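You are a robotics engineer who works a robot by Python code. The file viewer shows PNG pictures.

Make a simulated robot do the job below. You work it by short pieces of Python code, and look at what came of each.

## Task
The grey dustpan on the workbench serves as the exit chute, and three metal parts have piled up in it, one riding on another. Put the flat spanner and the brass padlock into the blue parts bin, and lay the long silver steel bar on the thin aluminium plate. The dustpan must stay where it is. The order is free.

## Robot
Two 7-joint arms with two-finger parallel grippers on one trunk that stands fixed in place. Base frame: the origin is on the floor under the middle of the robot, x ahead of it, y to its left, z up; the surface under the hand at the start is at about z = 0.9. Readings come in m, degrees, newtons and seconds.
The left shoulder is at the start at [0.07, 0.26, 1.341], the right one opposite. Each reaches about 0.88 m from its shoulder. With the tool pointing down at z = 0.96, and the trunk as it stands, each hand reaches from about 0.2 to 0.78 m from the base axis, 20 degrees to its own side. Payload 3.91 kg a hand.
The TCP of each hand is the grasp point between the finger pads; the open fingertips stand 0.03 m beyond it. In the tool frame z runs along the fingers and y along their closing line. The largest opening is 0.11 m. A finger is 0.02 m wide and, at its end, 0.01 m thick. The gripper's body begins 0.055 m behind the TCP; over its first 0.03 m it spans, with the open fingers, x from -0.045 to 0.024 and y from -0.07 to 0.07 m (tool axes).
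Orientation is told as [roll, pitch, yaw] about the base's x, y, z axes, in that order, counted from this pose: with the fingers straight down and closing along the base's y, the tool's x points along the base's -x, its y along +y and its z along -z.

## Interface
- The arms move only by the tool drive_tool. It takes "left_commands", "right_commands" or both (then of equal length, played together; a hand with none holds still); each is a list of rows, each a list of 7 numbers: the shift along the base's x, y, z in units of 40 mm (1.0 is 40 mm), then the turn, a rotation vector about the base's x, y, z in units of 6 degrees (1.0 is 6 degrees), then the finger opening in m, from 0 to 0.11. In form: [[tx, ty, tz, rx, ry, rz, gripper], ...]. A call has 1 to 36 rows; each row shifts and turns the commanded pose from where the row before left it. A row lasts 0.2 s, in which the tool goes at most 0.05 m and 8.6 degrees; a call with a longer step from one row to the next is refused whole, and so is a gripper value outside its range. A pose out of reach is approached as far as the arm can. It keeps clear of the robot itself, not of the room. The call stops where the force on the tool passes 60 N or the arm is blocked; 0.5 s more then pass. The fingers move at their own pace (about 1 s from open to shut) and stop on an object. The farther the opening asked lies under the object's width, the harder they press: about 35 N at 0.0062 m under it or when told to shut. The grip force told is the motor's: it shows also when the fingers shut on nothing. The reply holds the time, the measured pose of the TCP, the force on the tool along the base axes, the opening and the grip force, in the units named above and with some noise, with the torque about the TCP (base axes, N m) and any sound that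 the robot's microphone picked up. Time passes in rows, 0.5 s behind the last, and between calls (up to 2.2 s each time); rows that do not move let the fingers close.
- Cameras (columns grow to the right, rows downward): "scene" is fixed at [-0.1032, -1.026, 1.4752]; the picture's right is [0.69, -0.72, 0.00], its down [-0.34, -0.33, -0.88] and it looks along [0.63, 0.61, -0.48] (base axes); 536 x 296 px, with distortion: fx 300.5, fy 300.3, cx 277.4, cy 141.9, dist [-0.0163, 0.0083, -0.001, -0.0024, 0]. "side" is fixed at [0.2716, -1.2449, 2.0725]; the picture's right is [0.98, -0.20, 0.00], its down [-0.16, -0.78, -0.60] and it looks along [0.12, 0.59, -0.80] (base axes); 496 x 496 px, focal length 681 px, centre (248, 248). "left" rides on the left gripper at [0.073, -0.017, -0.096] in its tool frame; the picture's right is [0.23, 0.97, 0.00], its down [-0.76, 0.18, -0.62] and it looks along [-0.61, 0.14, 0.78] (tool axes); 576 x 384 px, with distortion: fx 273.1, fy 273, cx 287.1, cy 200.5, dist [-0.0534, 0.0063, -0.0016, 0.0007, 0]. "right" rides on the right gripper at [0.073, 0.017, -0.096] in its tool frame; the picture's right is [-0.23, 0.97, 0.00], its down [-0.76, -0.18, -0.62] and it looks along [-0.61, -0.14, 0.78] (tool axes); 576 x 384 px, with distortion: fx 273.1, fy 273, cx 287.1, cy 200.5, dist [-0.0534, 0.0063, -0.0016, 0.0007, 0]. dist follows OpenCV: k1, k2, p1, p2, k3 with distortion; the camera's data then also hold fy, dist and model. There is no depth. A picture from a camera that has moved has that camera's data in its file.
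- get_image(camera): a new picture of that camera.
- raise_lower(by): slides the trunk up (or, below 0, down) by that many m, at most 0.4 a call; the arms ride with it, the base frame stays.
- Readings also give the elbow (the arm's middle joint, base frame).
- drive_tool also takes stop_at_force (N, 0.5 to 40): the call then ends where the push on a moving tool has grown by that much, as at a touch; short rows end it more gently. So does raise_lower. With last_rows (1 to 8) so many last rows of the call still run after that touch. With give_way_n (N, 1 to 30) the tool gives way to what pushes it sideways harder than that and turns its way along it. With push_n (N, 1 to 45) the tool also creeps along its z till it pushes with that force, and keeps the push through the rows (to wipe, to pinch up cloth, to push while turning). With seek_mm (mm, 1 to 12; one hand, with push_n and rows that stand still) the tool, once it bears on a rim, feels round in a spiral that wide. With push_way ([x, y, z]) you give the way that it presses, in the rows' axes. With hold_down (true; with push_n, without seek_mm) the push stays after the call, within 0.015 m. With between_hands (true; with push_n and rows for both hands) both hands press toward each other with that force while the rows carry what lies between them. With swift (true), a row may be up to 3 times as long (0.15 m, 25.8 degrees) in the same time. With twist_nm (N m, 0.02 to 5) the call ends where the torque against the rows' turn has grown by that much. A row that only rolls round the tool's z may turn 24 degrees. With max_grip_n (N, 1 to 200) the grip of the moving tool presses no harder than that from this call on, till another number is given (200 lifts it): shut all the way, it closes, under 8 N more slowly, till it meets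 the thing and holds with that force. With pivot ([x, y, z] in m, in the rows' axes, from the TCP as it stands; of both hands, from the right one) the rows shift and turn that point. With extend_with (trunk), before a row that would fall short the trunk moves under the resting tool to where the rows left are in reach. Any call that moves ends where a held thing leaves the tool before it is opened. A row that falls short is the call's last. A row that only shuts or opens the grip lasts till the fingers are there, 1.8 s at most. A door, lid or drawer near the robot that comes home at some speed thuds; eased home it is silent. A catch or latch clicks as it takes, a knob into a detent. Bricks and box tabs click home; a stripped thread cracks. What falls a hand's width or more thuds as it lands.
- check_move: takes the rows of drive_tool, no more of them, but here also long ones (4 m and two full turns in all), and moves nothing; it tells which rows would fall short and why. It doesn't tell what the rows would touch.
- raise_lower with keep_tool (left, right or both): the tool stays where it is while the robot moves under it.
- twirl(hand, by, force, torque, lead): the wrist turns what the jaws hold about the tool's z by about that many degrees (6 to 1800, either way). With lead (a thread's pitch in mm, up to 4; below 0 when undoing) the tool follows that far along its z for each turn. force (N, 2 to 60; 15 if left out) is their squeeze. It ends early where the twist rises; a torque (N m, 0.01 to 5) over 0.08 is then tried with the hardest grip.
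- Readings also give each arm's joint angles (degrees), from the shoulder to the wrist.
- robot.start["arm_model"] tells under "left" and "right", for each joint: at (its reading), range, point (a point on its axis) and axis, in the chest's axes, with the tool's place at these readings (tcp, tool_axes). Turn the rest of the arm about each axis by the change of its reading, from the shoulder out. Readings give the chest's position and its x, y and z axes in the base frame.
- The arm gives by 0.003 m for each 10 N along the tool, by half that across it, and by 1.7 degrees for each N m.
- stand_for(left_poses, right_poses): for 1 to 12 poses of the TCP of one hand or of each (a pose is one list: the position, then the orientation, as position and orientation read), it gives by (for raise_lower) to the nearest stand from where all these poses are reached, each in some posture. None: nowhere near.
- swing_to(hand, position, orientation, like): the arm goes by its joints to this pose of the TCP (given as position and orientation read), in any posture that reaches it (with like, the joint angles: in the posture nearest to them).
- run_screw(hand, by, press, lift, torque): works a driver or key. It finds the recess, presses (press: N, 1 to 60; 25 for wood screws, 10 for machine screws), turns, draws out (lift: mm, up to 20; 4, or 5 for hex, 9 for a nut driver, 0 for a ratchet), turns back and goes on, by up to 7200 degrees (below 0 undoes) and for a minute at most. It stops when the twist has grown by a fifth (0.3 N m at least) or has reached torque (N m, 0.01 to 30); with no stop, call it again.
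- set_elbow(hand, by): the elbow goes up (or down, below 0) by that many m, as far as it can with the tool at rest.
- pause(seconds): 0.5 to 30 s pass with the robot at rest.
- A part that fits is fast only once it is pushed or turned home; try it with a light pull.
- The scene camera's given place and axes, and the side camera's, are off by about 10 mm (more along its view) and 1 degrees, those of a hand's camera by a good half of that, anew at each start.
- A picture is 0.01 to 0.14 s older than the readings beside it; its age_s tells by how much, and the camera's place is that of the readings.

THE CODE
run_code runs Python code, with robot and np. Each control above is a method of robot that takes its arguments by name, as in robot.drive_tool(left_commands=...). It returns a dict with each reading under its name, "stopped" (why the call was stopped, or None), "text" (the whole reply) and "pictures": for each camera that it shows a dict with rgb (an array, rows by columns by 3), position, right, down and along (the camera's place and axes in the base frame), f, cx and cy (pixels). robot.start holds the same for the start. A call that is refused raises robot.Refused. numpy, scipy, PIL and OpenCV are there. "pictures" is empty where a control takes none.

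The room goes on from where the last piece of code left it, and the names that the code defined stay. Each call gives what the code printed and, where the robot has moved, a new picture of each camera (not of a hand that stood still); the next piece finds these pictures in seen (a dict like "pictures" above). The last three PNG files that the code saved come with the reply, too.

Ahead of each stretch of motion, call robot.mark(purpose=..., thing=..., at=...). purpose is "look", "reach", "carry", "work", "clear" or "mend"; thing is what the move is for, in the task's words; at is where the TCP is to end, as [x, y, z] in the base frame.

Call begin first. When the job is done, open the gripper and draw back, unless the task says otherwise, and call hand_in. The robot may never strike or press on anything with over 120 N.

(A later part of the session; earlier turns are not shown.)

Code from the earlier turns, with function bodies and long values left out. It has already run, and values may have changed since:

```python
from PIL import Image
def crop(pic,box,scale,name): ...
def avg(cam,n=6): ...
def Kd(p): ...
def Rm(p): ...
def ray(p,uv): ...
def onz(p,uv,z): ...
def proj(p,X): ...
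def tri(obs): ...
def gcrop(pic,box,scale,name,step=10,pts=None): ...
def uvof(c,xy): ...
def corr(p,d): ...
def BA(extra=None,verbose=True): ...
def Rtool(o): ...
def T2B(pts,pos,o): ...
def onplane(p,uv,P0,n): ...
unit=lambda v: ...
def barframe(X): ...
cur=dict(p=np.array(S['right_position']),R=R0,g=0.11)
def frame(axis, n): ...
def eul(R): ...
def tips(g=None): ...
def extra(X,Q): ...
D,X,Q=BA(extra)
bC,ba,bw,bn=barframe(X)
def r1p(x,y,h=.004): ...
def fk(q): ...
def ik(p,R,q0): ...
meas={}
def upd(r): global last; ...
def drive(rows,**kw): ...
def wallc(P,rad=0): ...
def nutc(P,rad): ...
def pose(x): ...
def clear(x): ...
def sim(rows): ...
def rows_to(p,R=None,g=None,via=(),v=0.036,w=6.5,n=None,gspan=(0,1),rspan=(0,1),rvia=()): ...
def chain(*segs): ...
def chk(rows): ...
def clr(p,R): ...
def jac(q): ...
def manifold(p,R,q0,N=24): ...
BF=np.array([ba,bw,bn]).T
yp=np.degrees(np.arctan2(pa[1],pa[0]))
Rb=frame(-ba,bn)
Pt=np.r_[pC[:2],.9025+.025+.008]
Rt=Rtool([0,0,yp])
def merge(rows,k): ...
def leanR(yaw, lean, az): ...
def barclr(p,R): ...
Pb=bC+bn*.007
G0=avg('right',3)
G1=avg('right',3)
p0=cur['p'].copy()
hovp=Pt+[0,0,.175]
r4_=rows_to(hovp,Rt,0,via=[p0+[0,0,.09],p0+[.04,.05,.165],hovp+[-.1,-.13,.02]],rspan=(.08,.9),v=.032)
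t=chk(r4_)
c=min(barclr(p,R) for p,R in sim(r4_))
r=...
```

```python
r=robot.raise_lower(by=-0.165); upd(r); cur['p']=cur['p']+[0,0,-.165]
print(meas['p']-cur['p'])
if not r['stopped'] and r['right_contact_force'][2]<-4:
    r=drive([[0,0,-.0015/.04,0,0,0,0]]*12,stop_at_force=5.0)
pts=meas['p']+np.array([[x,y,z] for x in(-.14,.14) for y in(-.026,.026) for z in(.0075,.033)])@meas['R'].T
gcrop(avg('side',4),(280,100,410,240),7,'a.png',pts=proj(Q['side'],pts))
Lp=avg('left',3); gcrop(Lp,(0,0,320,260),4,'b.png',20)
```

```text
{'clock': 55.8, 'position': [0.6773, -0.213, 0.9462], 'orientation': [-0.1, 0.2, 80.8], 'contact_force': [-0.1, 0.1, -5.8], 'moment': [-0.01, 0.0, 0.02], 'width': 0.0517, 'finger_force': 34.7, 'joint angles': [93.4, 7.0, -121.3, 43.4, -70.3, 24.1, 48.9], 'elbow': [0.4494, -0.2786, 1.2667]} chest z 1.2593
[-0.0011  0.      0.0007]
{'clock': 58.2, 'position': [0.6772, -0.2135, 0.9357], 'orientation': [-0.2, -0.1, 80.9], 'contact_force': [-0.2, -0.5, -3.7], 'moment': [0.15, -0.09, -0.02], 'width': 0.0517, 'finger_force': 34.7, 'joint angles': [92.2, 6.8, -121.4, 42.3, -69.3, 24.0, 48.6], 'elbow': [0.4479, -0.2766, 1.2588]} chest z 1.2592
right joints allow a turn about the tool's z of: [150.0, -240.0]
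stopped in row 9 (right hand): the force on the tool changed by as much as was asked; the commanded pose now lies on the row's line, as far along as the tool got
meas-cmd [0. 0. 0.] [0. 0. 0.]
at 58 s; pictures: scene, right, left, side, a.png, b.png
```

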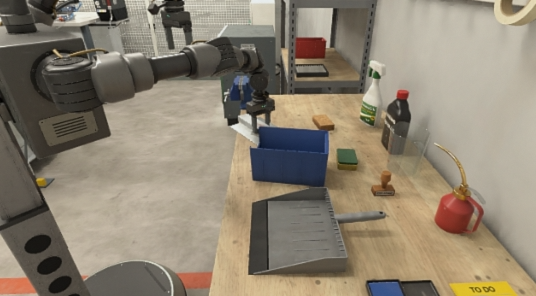

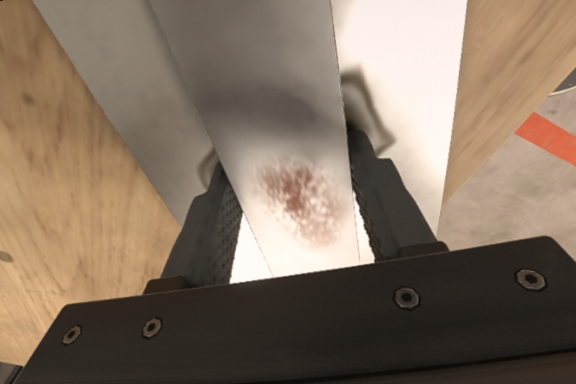

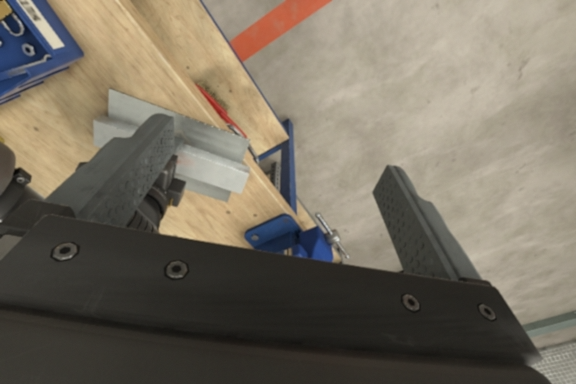

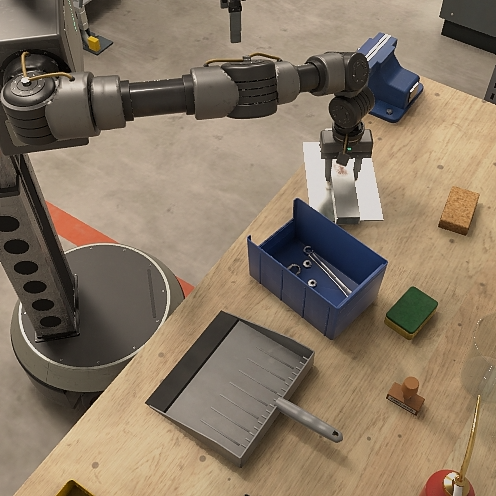

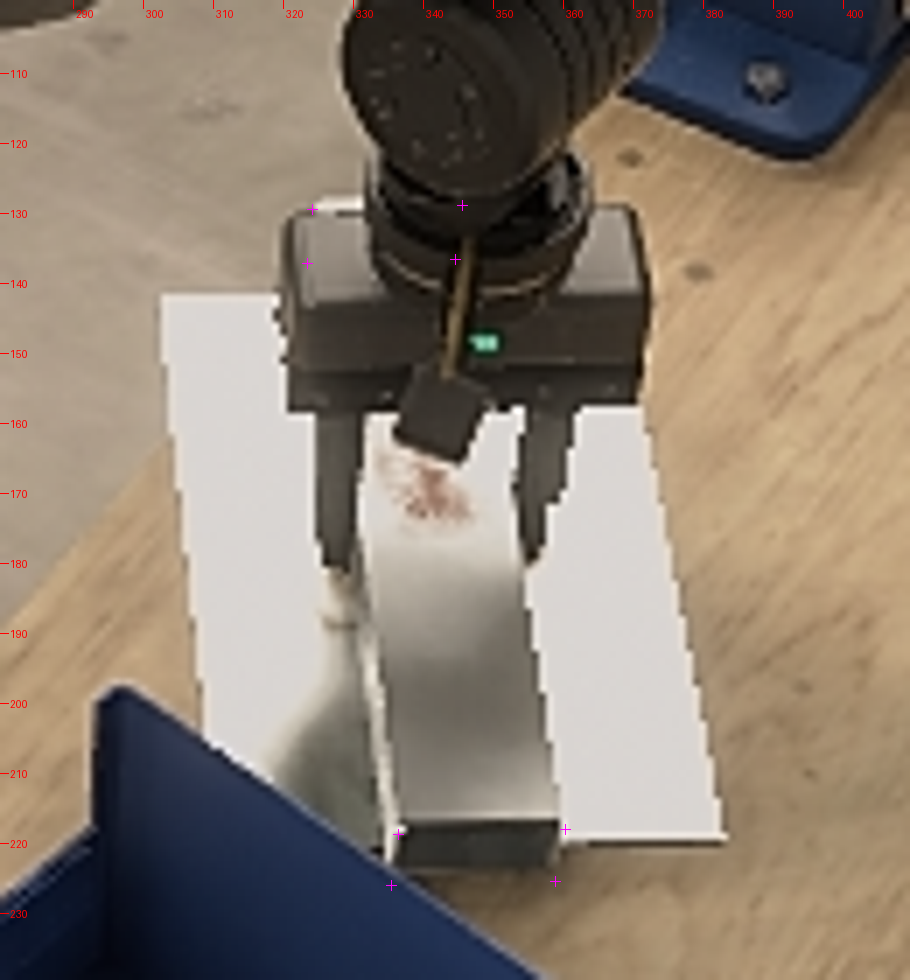

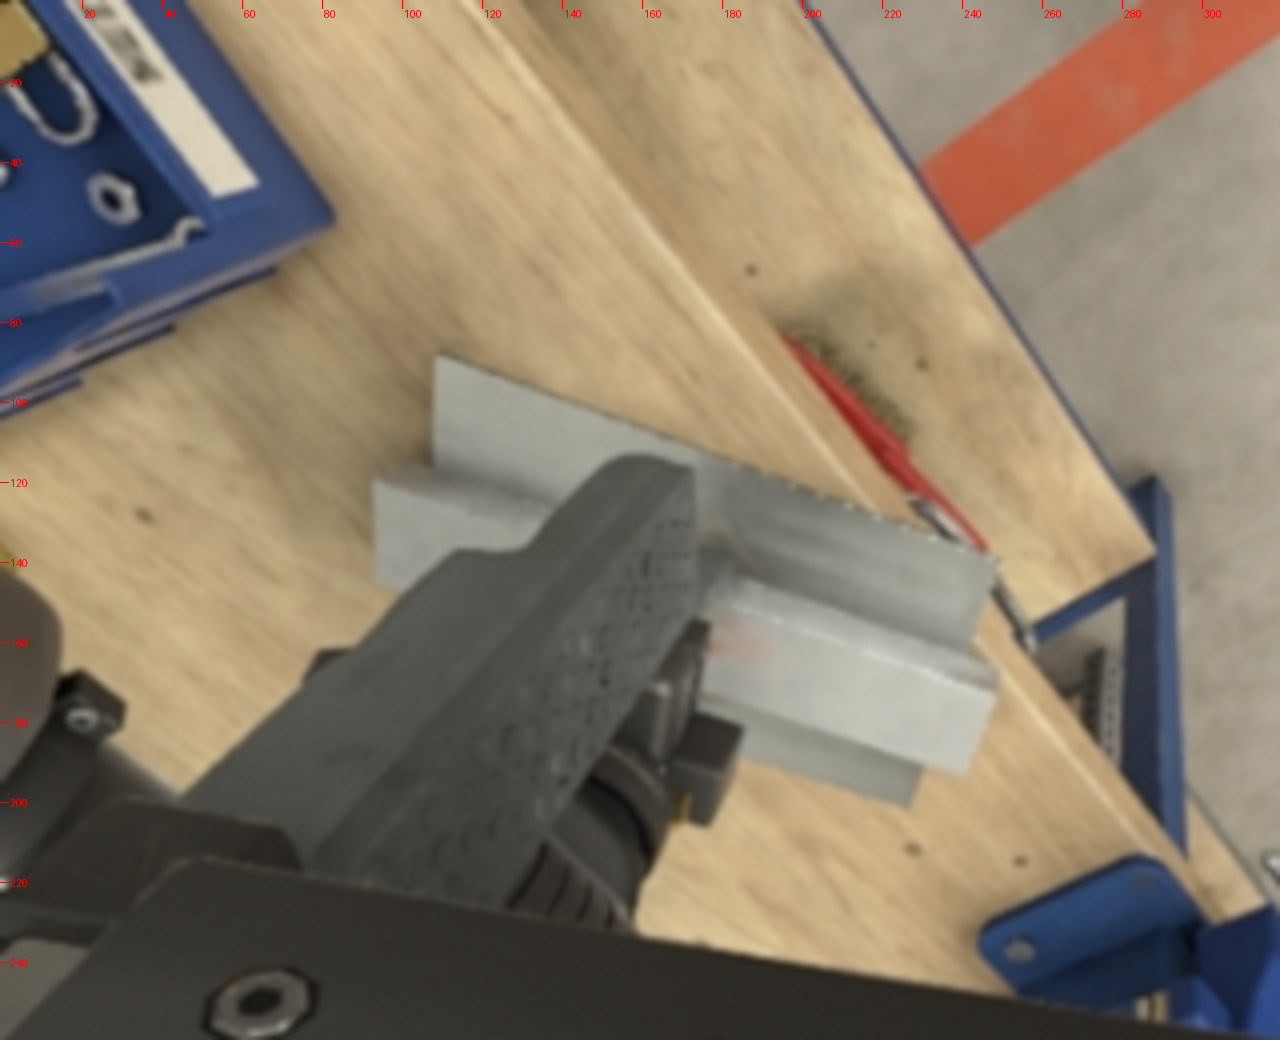

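```python
end=cur['p']+[-.03,-.01,.15]
rel=[[0,0,-.0006/.04,0,0,0,0],[0,0,0,0,0,0,.085]]
cur['g']=.085
upr=rows_to(end,None,.11,via=[cur['p']+[0,0,.1]],v=.03)
t=chk(rel+upr); print(t)
if t.startswith('every'):
    robot.mark(purpose='clear',thing='long silver steel bar',at=list(map(float,end)))
    r=drive(rel+upr)
else:
    robot.mark(purpose='clear',thing='long silver steel bar',at=list(map(float,cur['p']+[0,0,.15])))
    r=drive(rel); r=robot.raise_lower(by=.15); upd(r)
F=avg('side',4); F2=avg('scene',4)
keep=[X[k] for k in X if k.startswith(('pan','hole','bin','nut','plate'))]
gcrop(F,(130,100,420,480),3.2,'a.png',20,pts=proj(Q['side'],keep))
gcrop(F2,(200,60,500,296),4.5,'b.png',20,pts=proj(Q['scene'],keep))
gcrop(avg('left',3),(0,0,320,260),4,'c.png',20)
```

```text
every row is in reach
{'clock': 61.6, 'position': [0.6477, -0.2217, 1.0875], 'orientation': [-0.1, 0.1, 80.7], 'contact_force': [0.6, -0.6, 0.4], 'moment': [-0.02, -0.02, 0.02], 'width': 0.1089, 'finger_force': 0.1, 'joint angles': [111.3, 13.3, -123.1, 63.4, -74.1, 30.6, 57.6], 'elbow': [0.4241, -0.3221, 1.3822]} chest z 1.2595
right joints allow a turn about the tool's z of: [120.0, -240.0]
meas-cmd [0.0005 0.0018 0.0024] [-0.1814  0.1307 -0.2   ]
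at 62 s; pictures: scene, right, side, a.png, b.png, c.png
```

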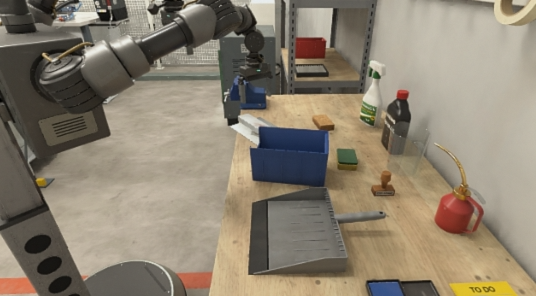

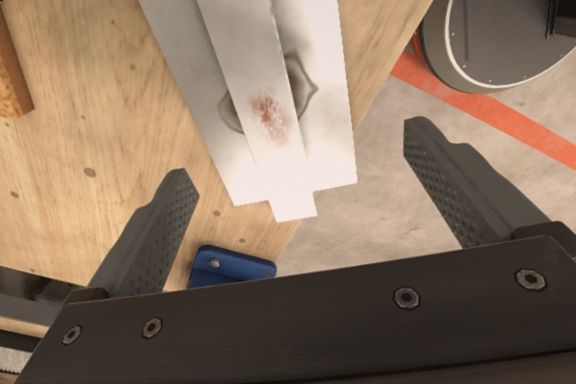

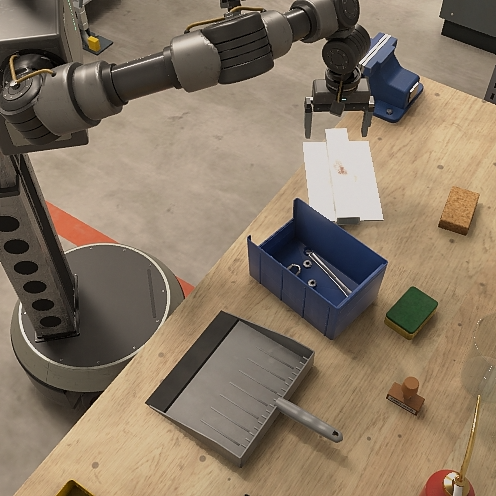

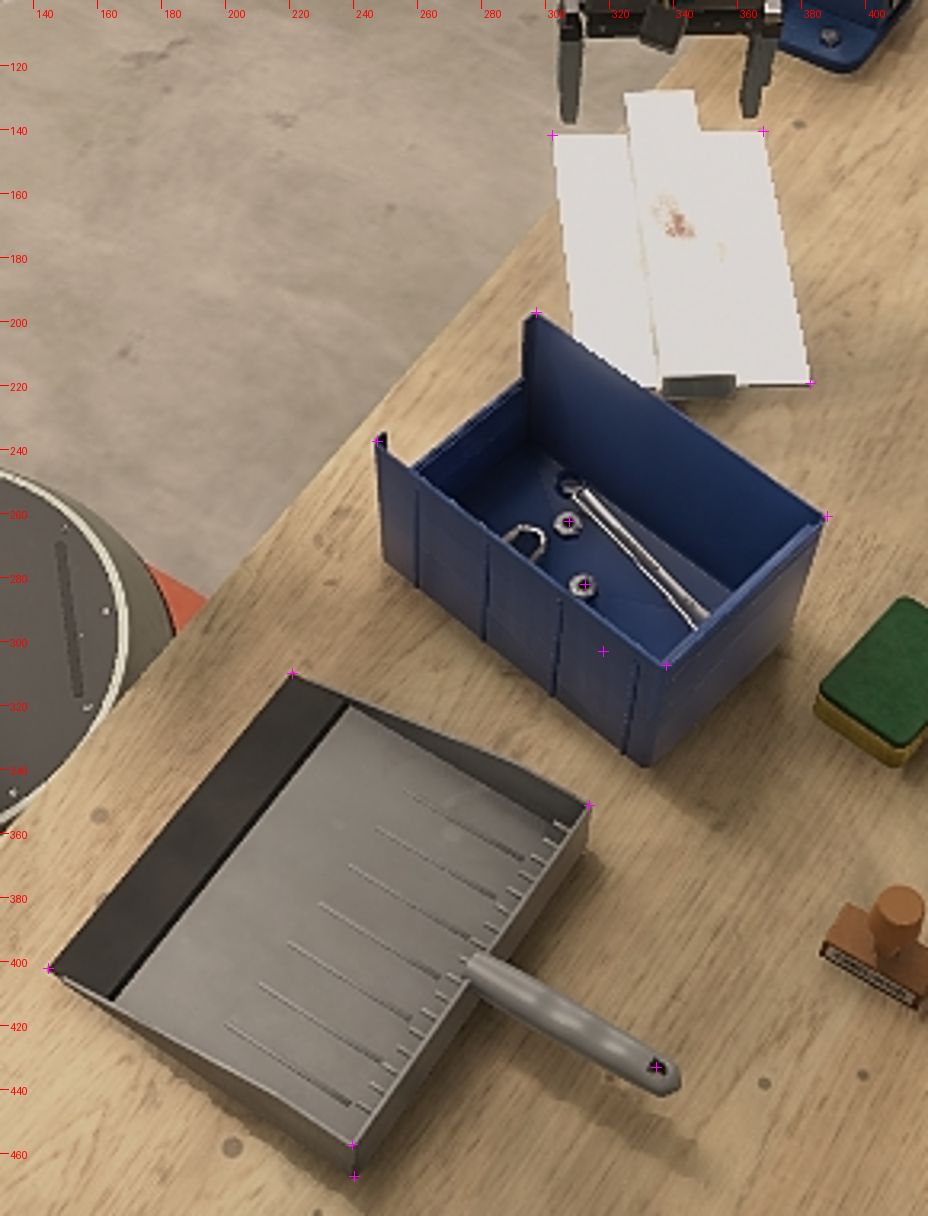

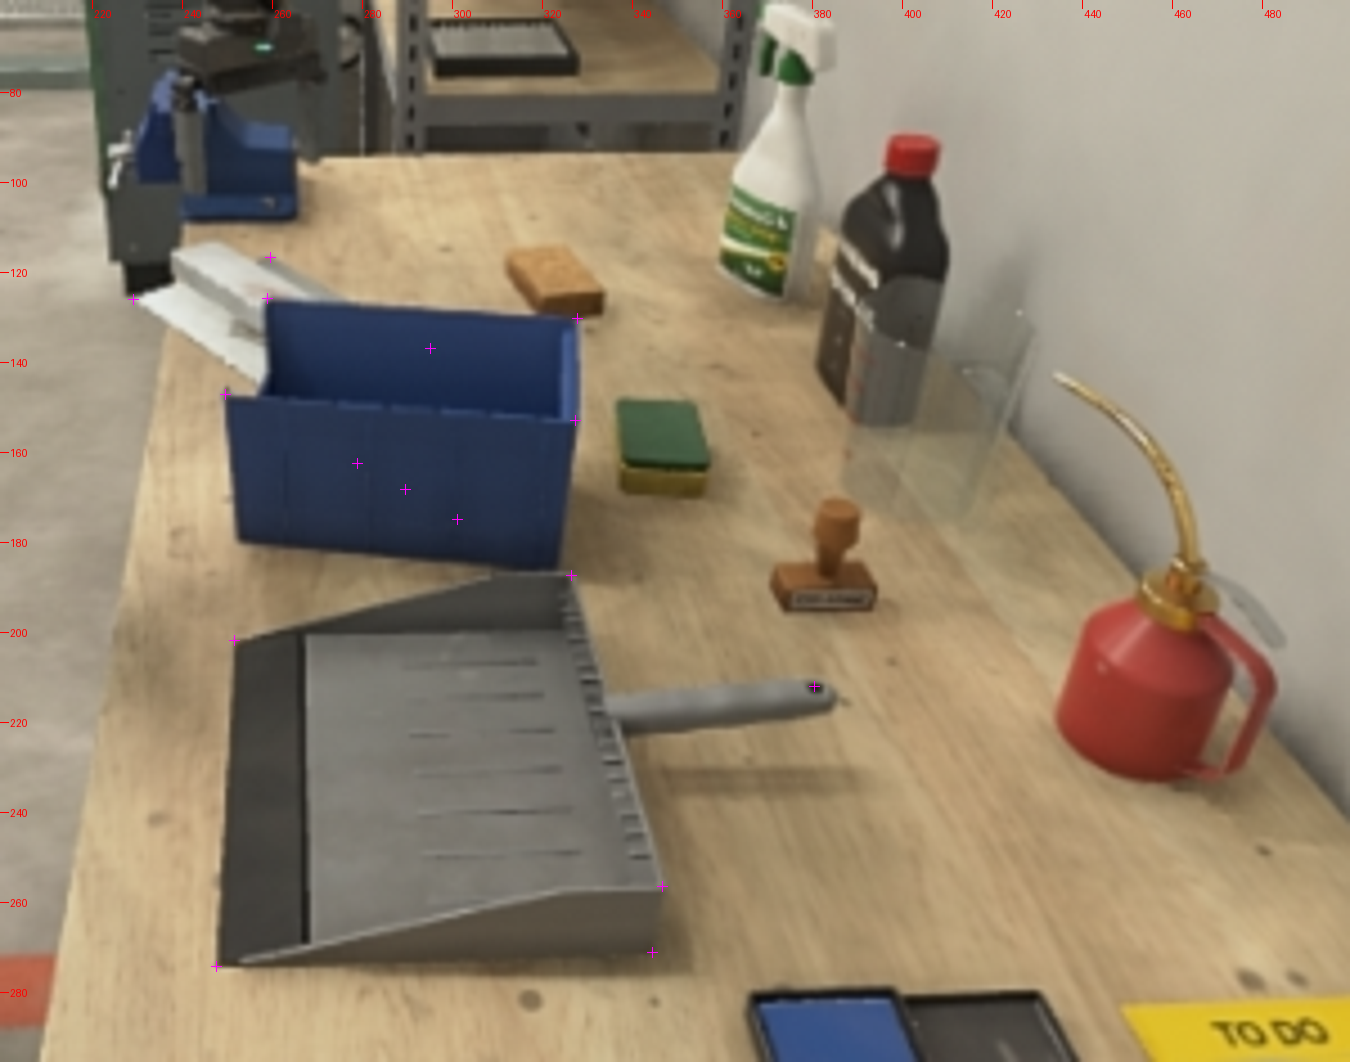

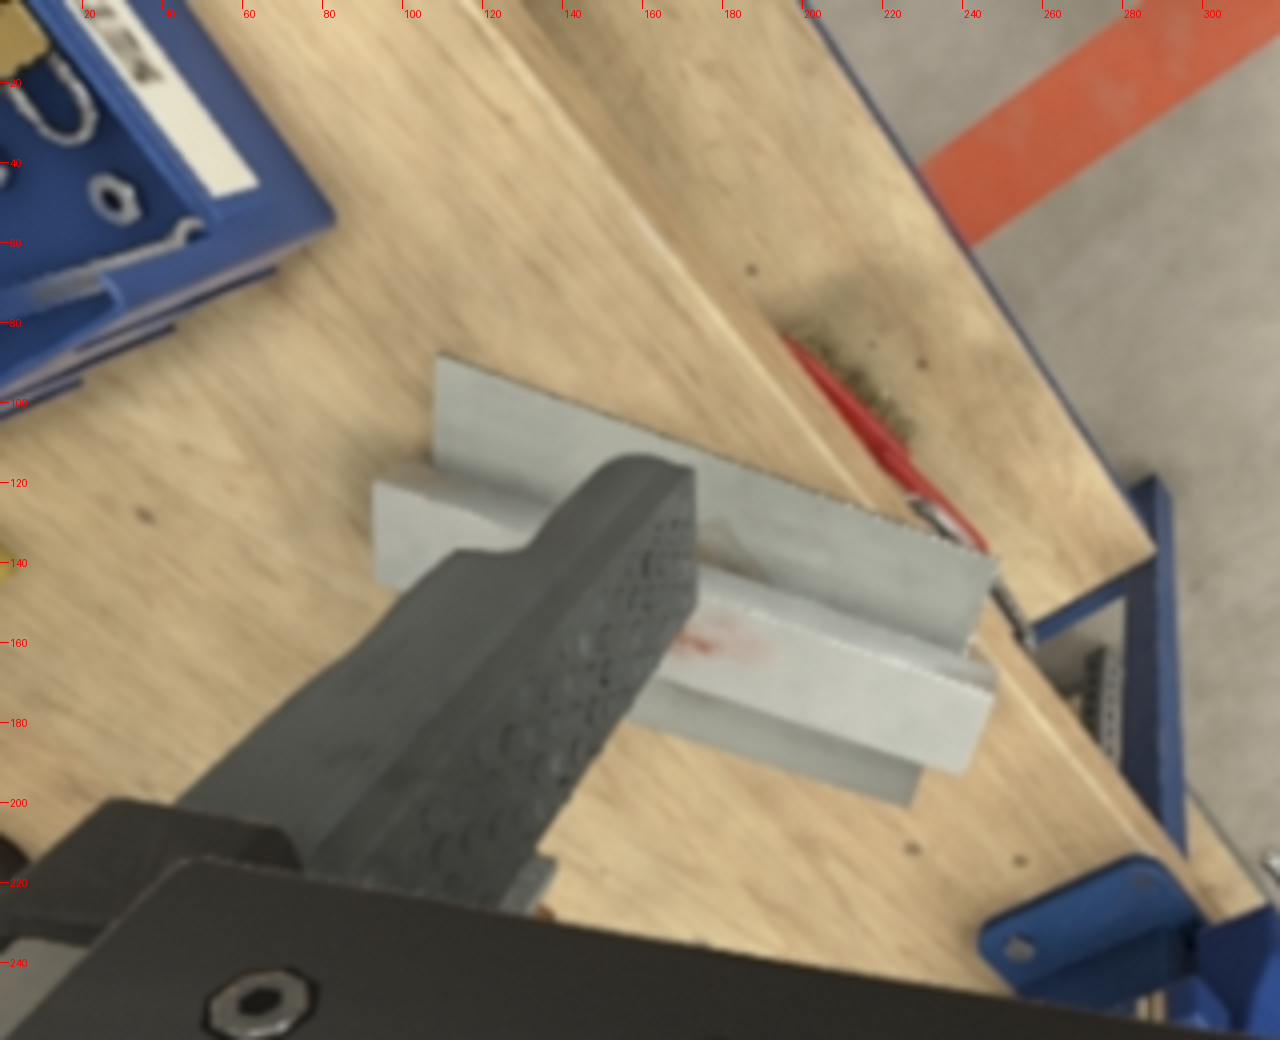

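Request:
hand_in()

```text
Handed in.
```

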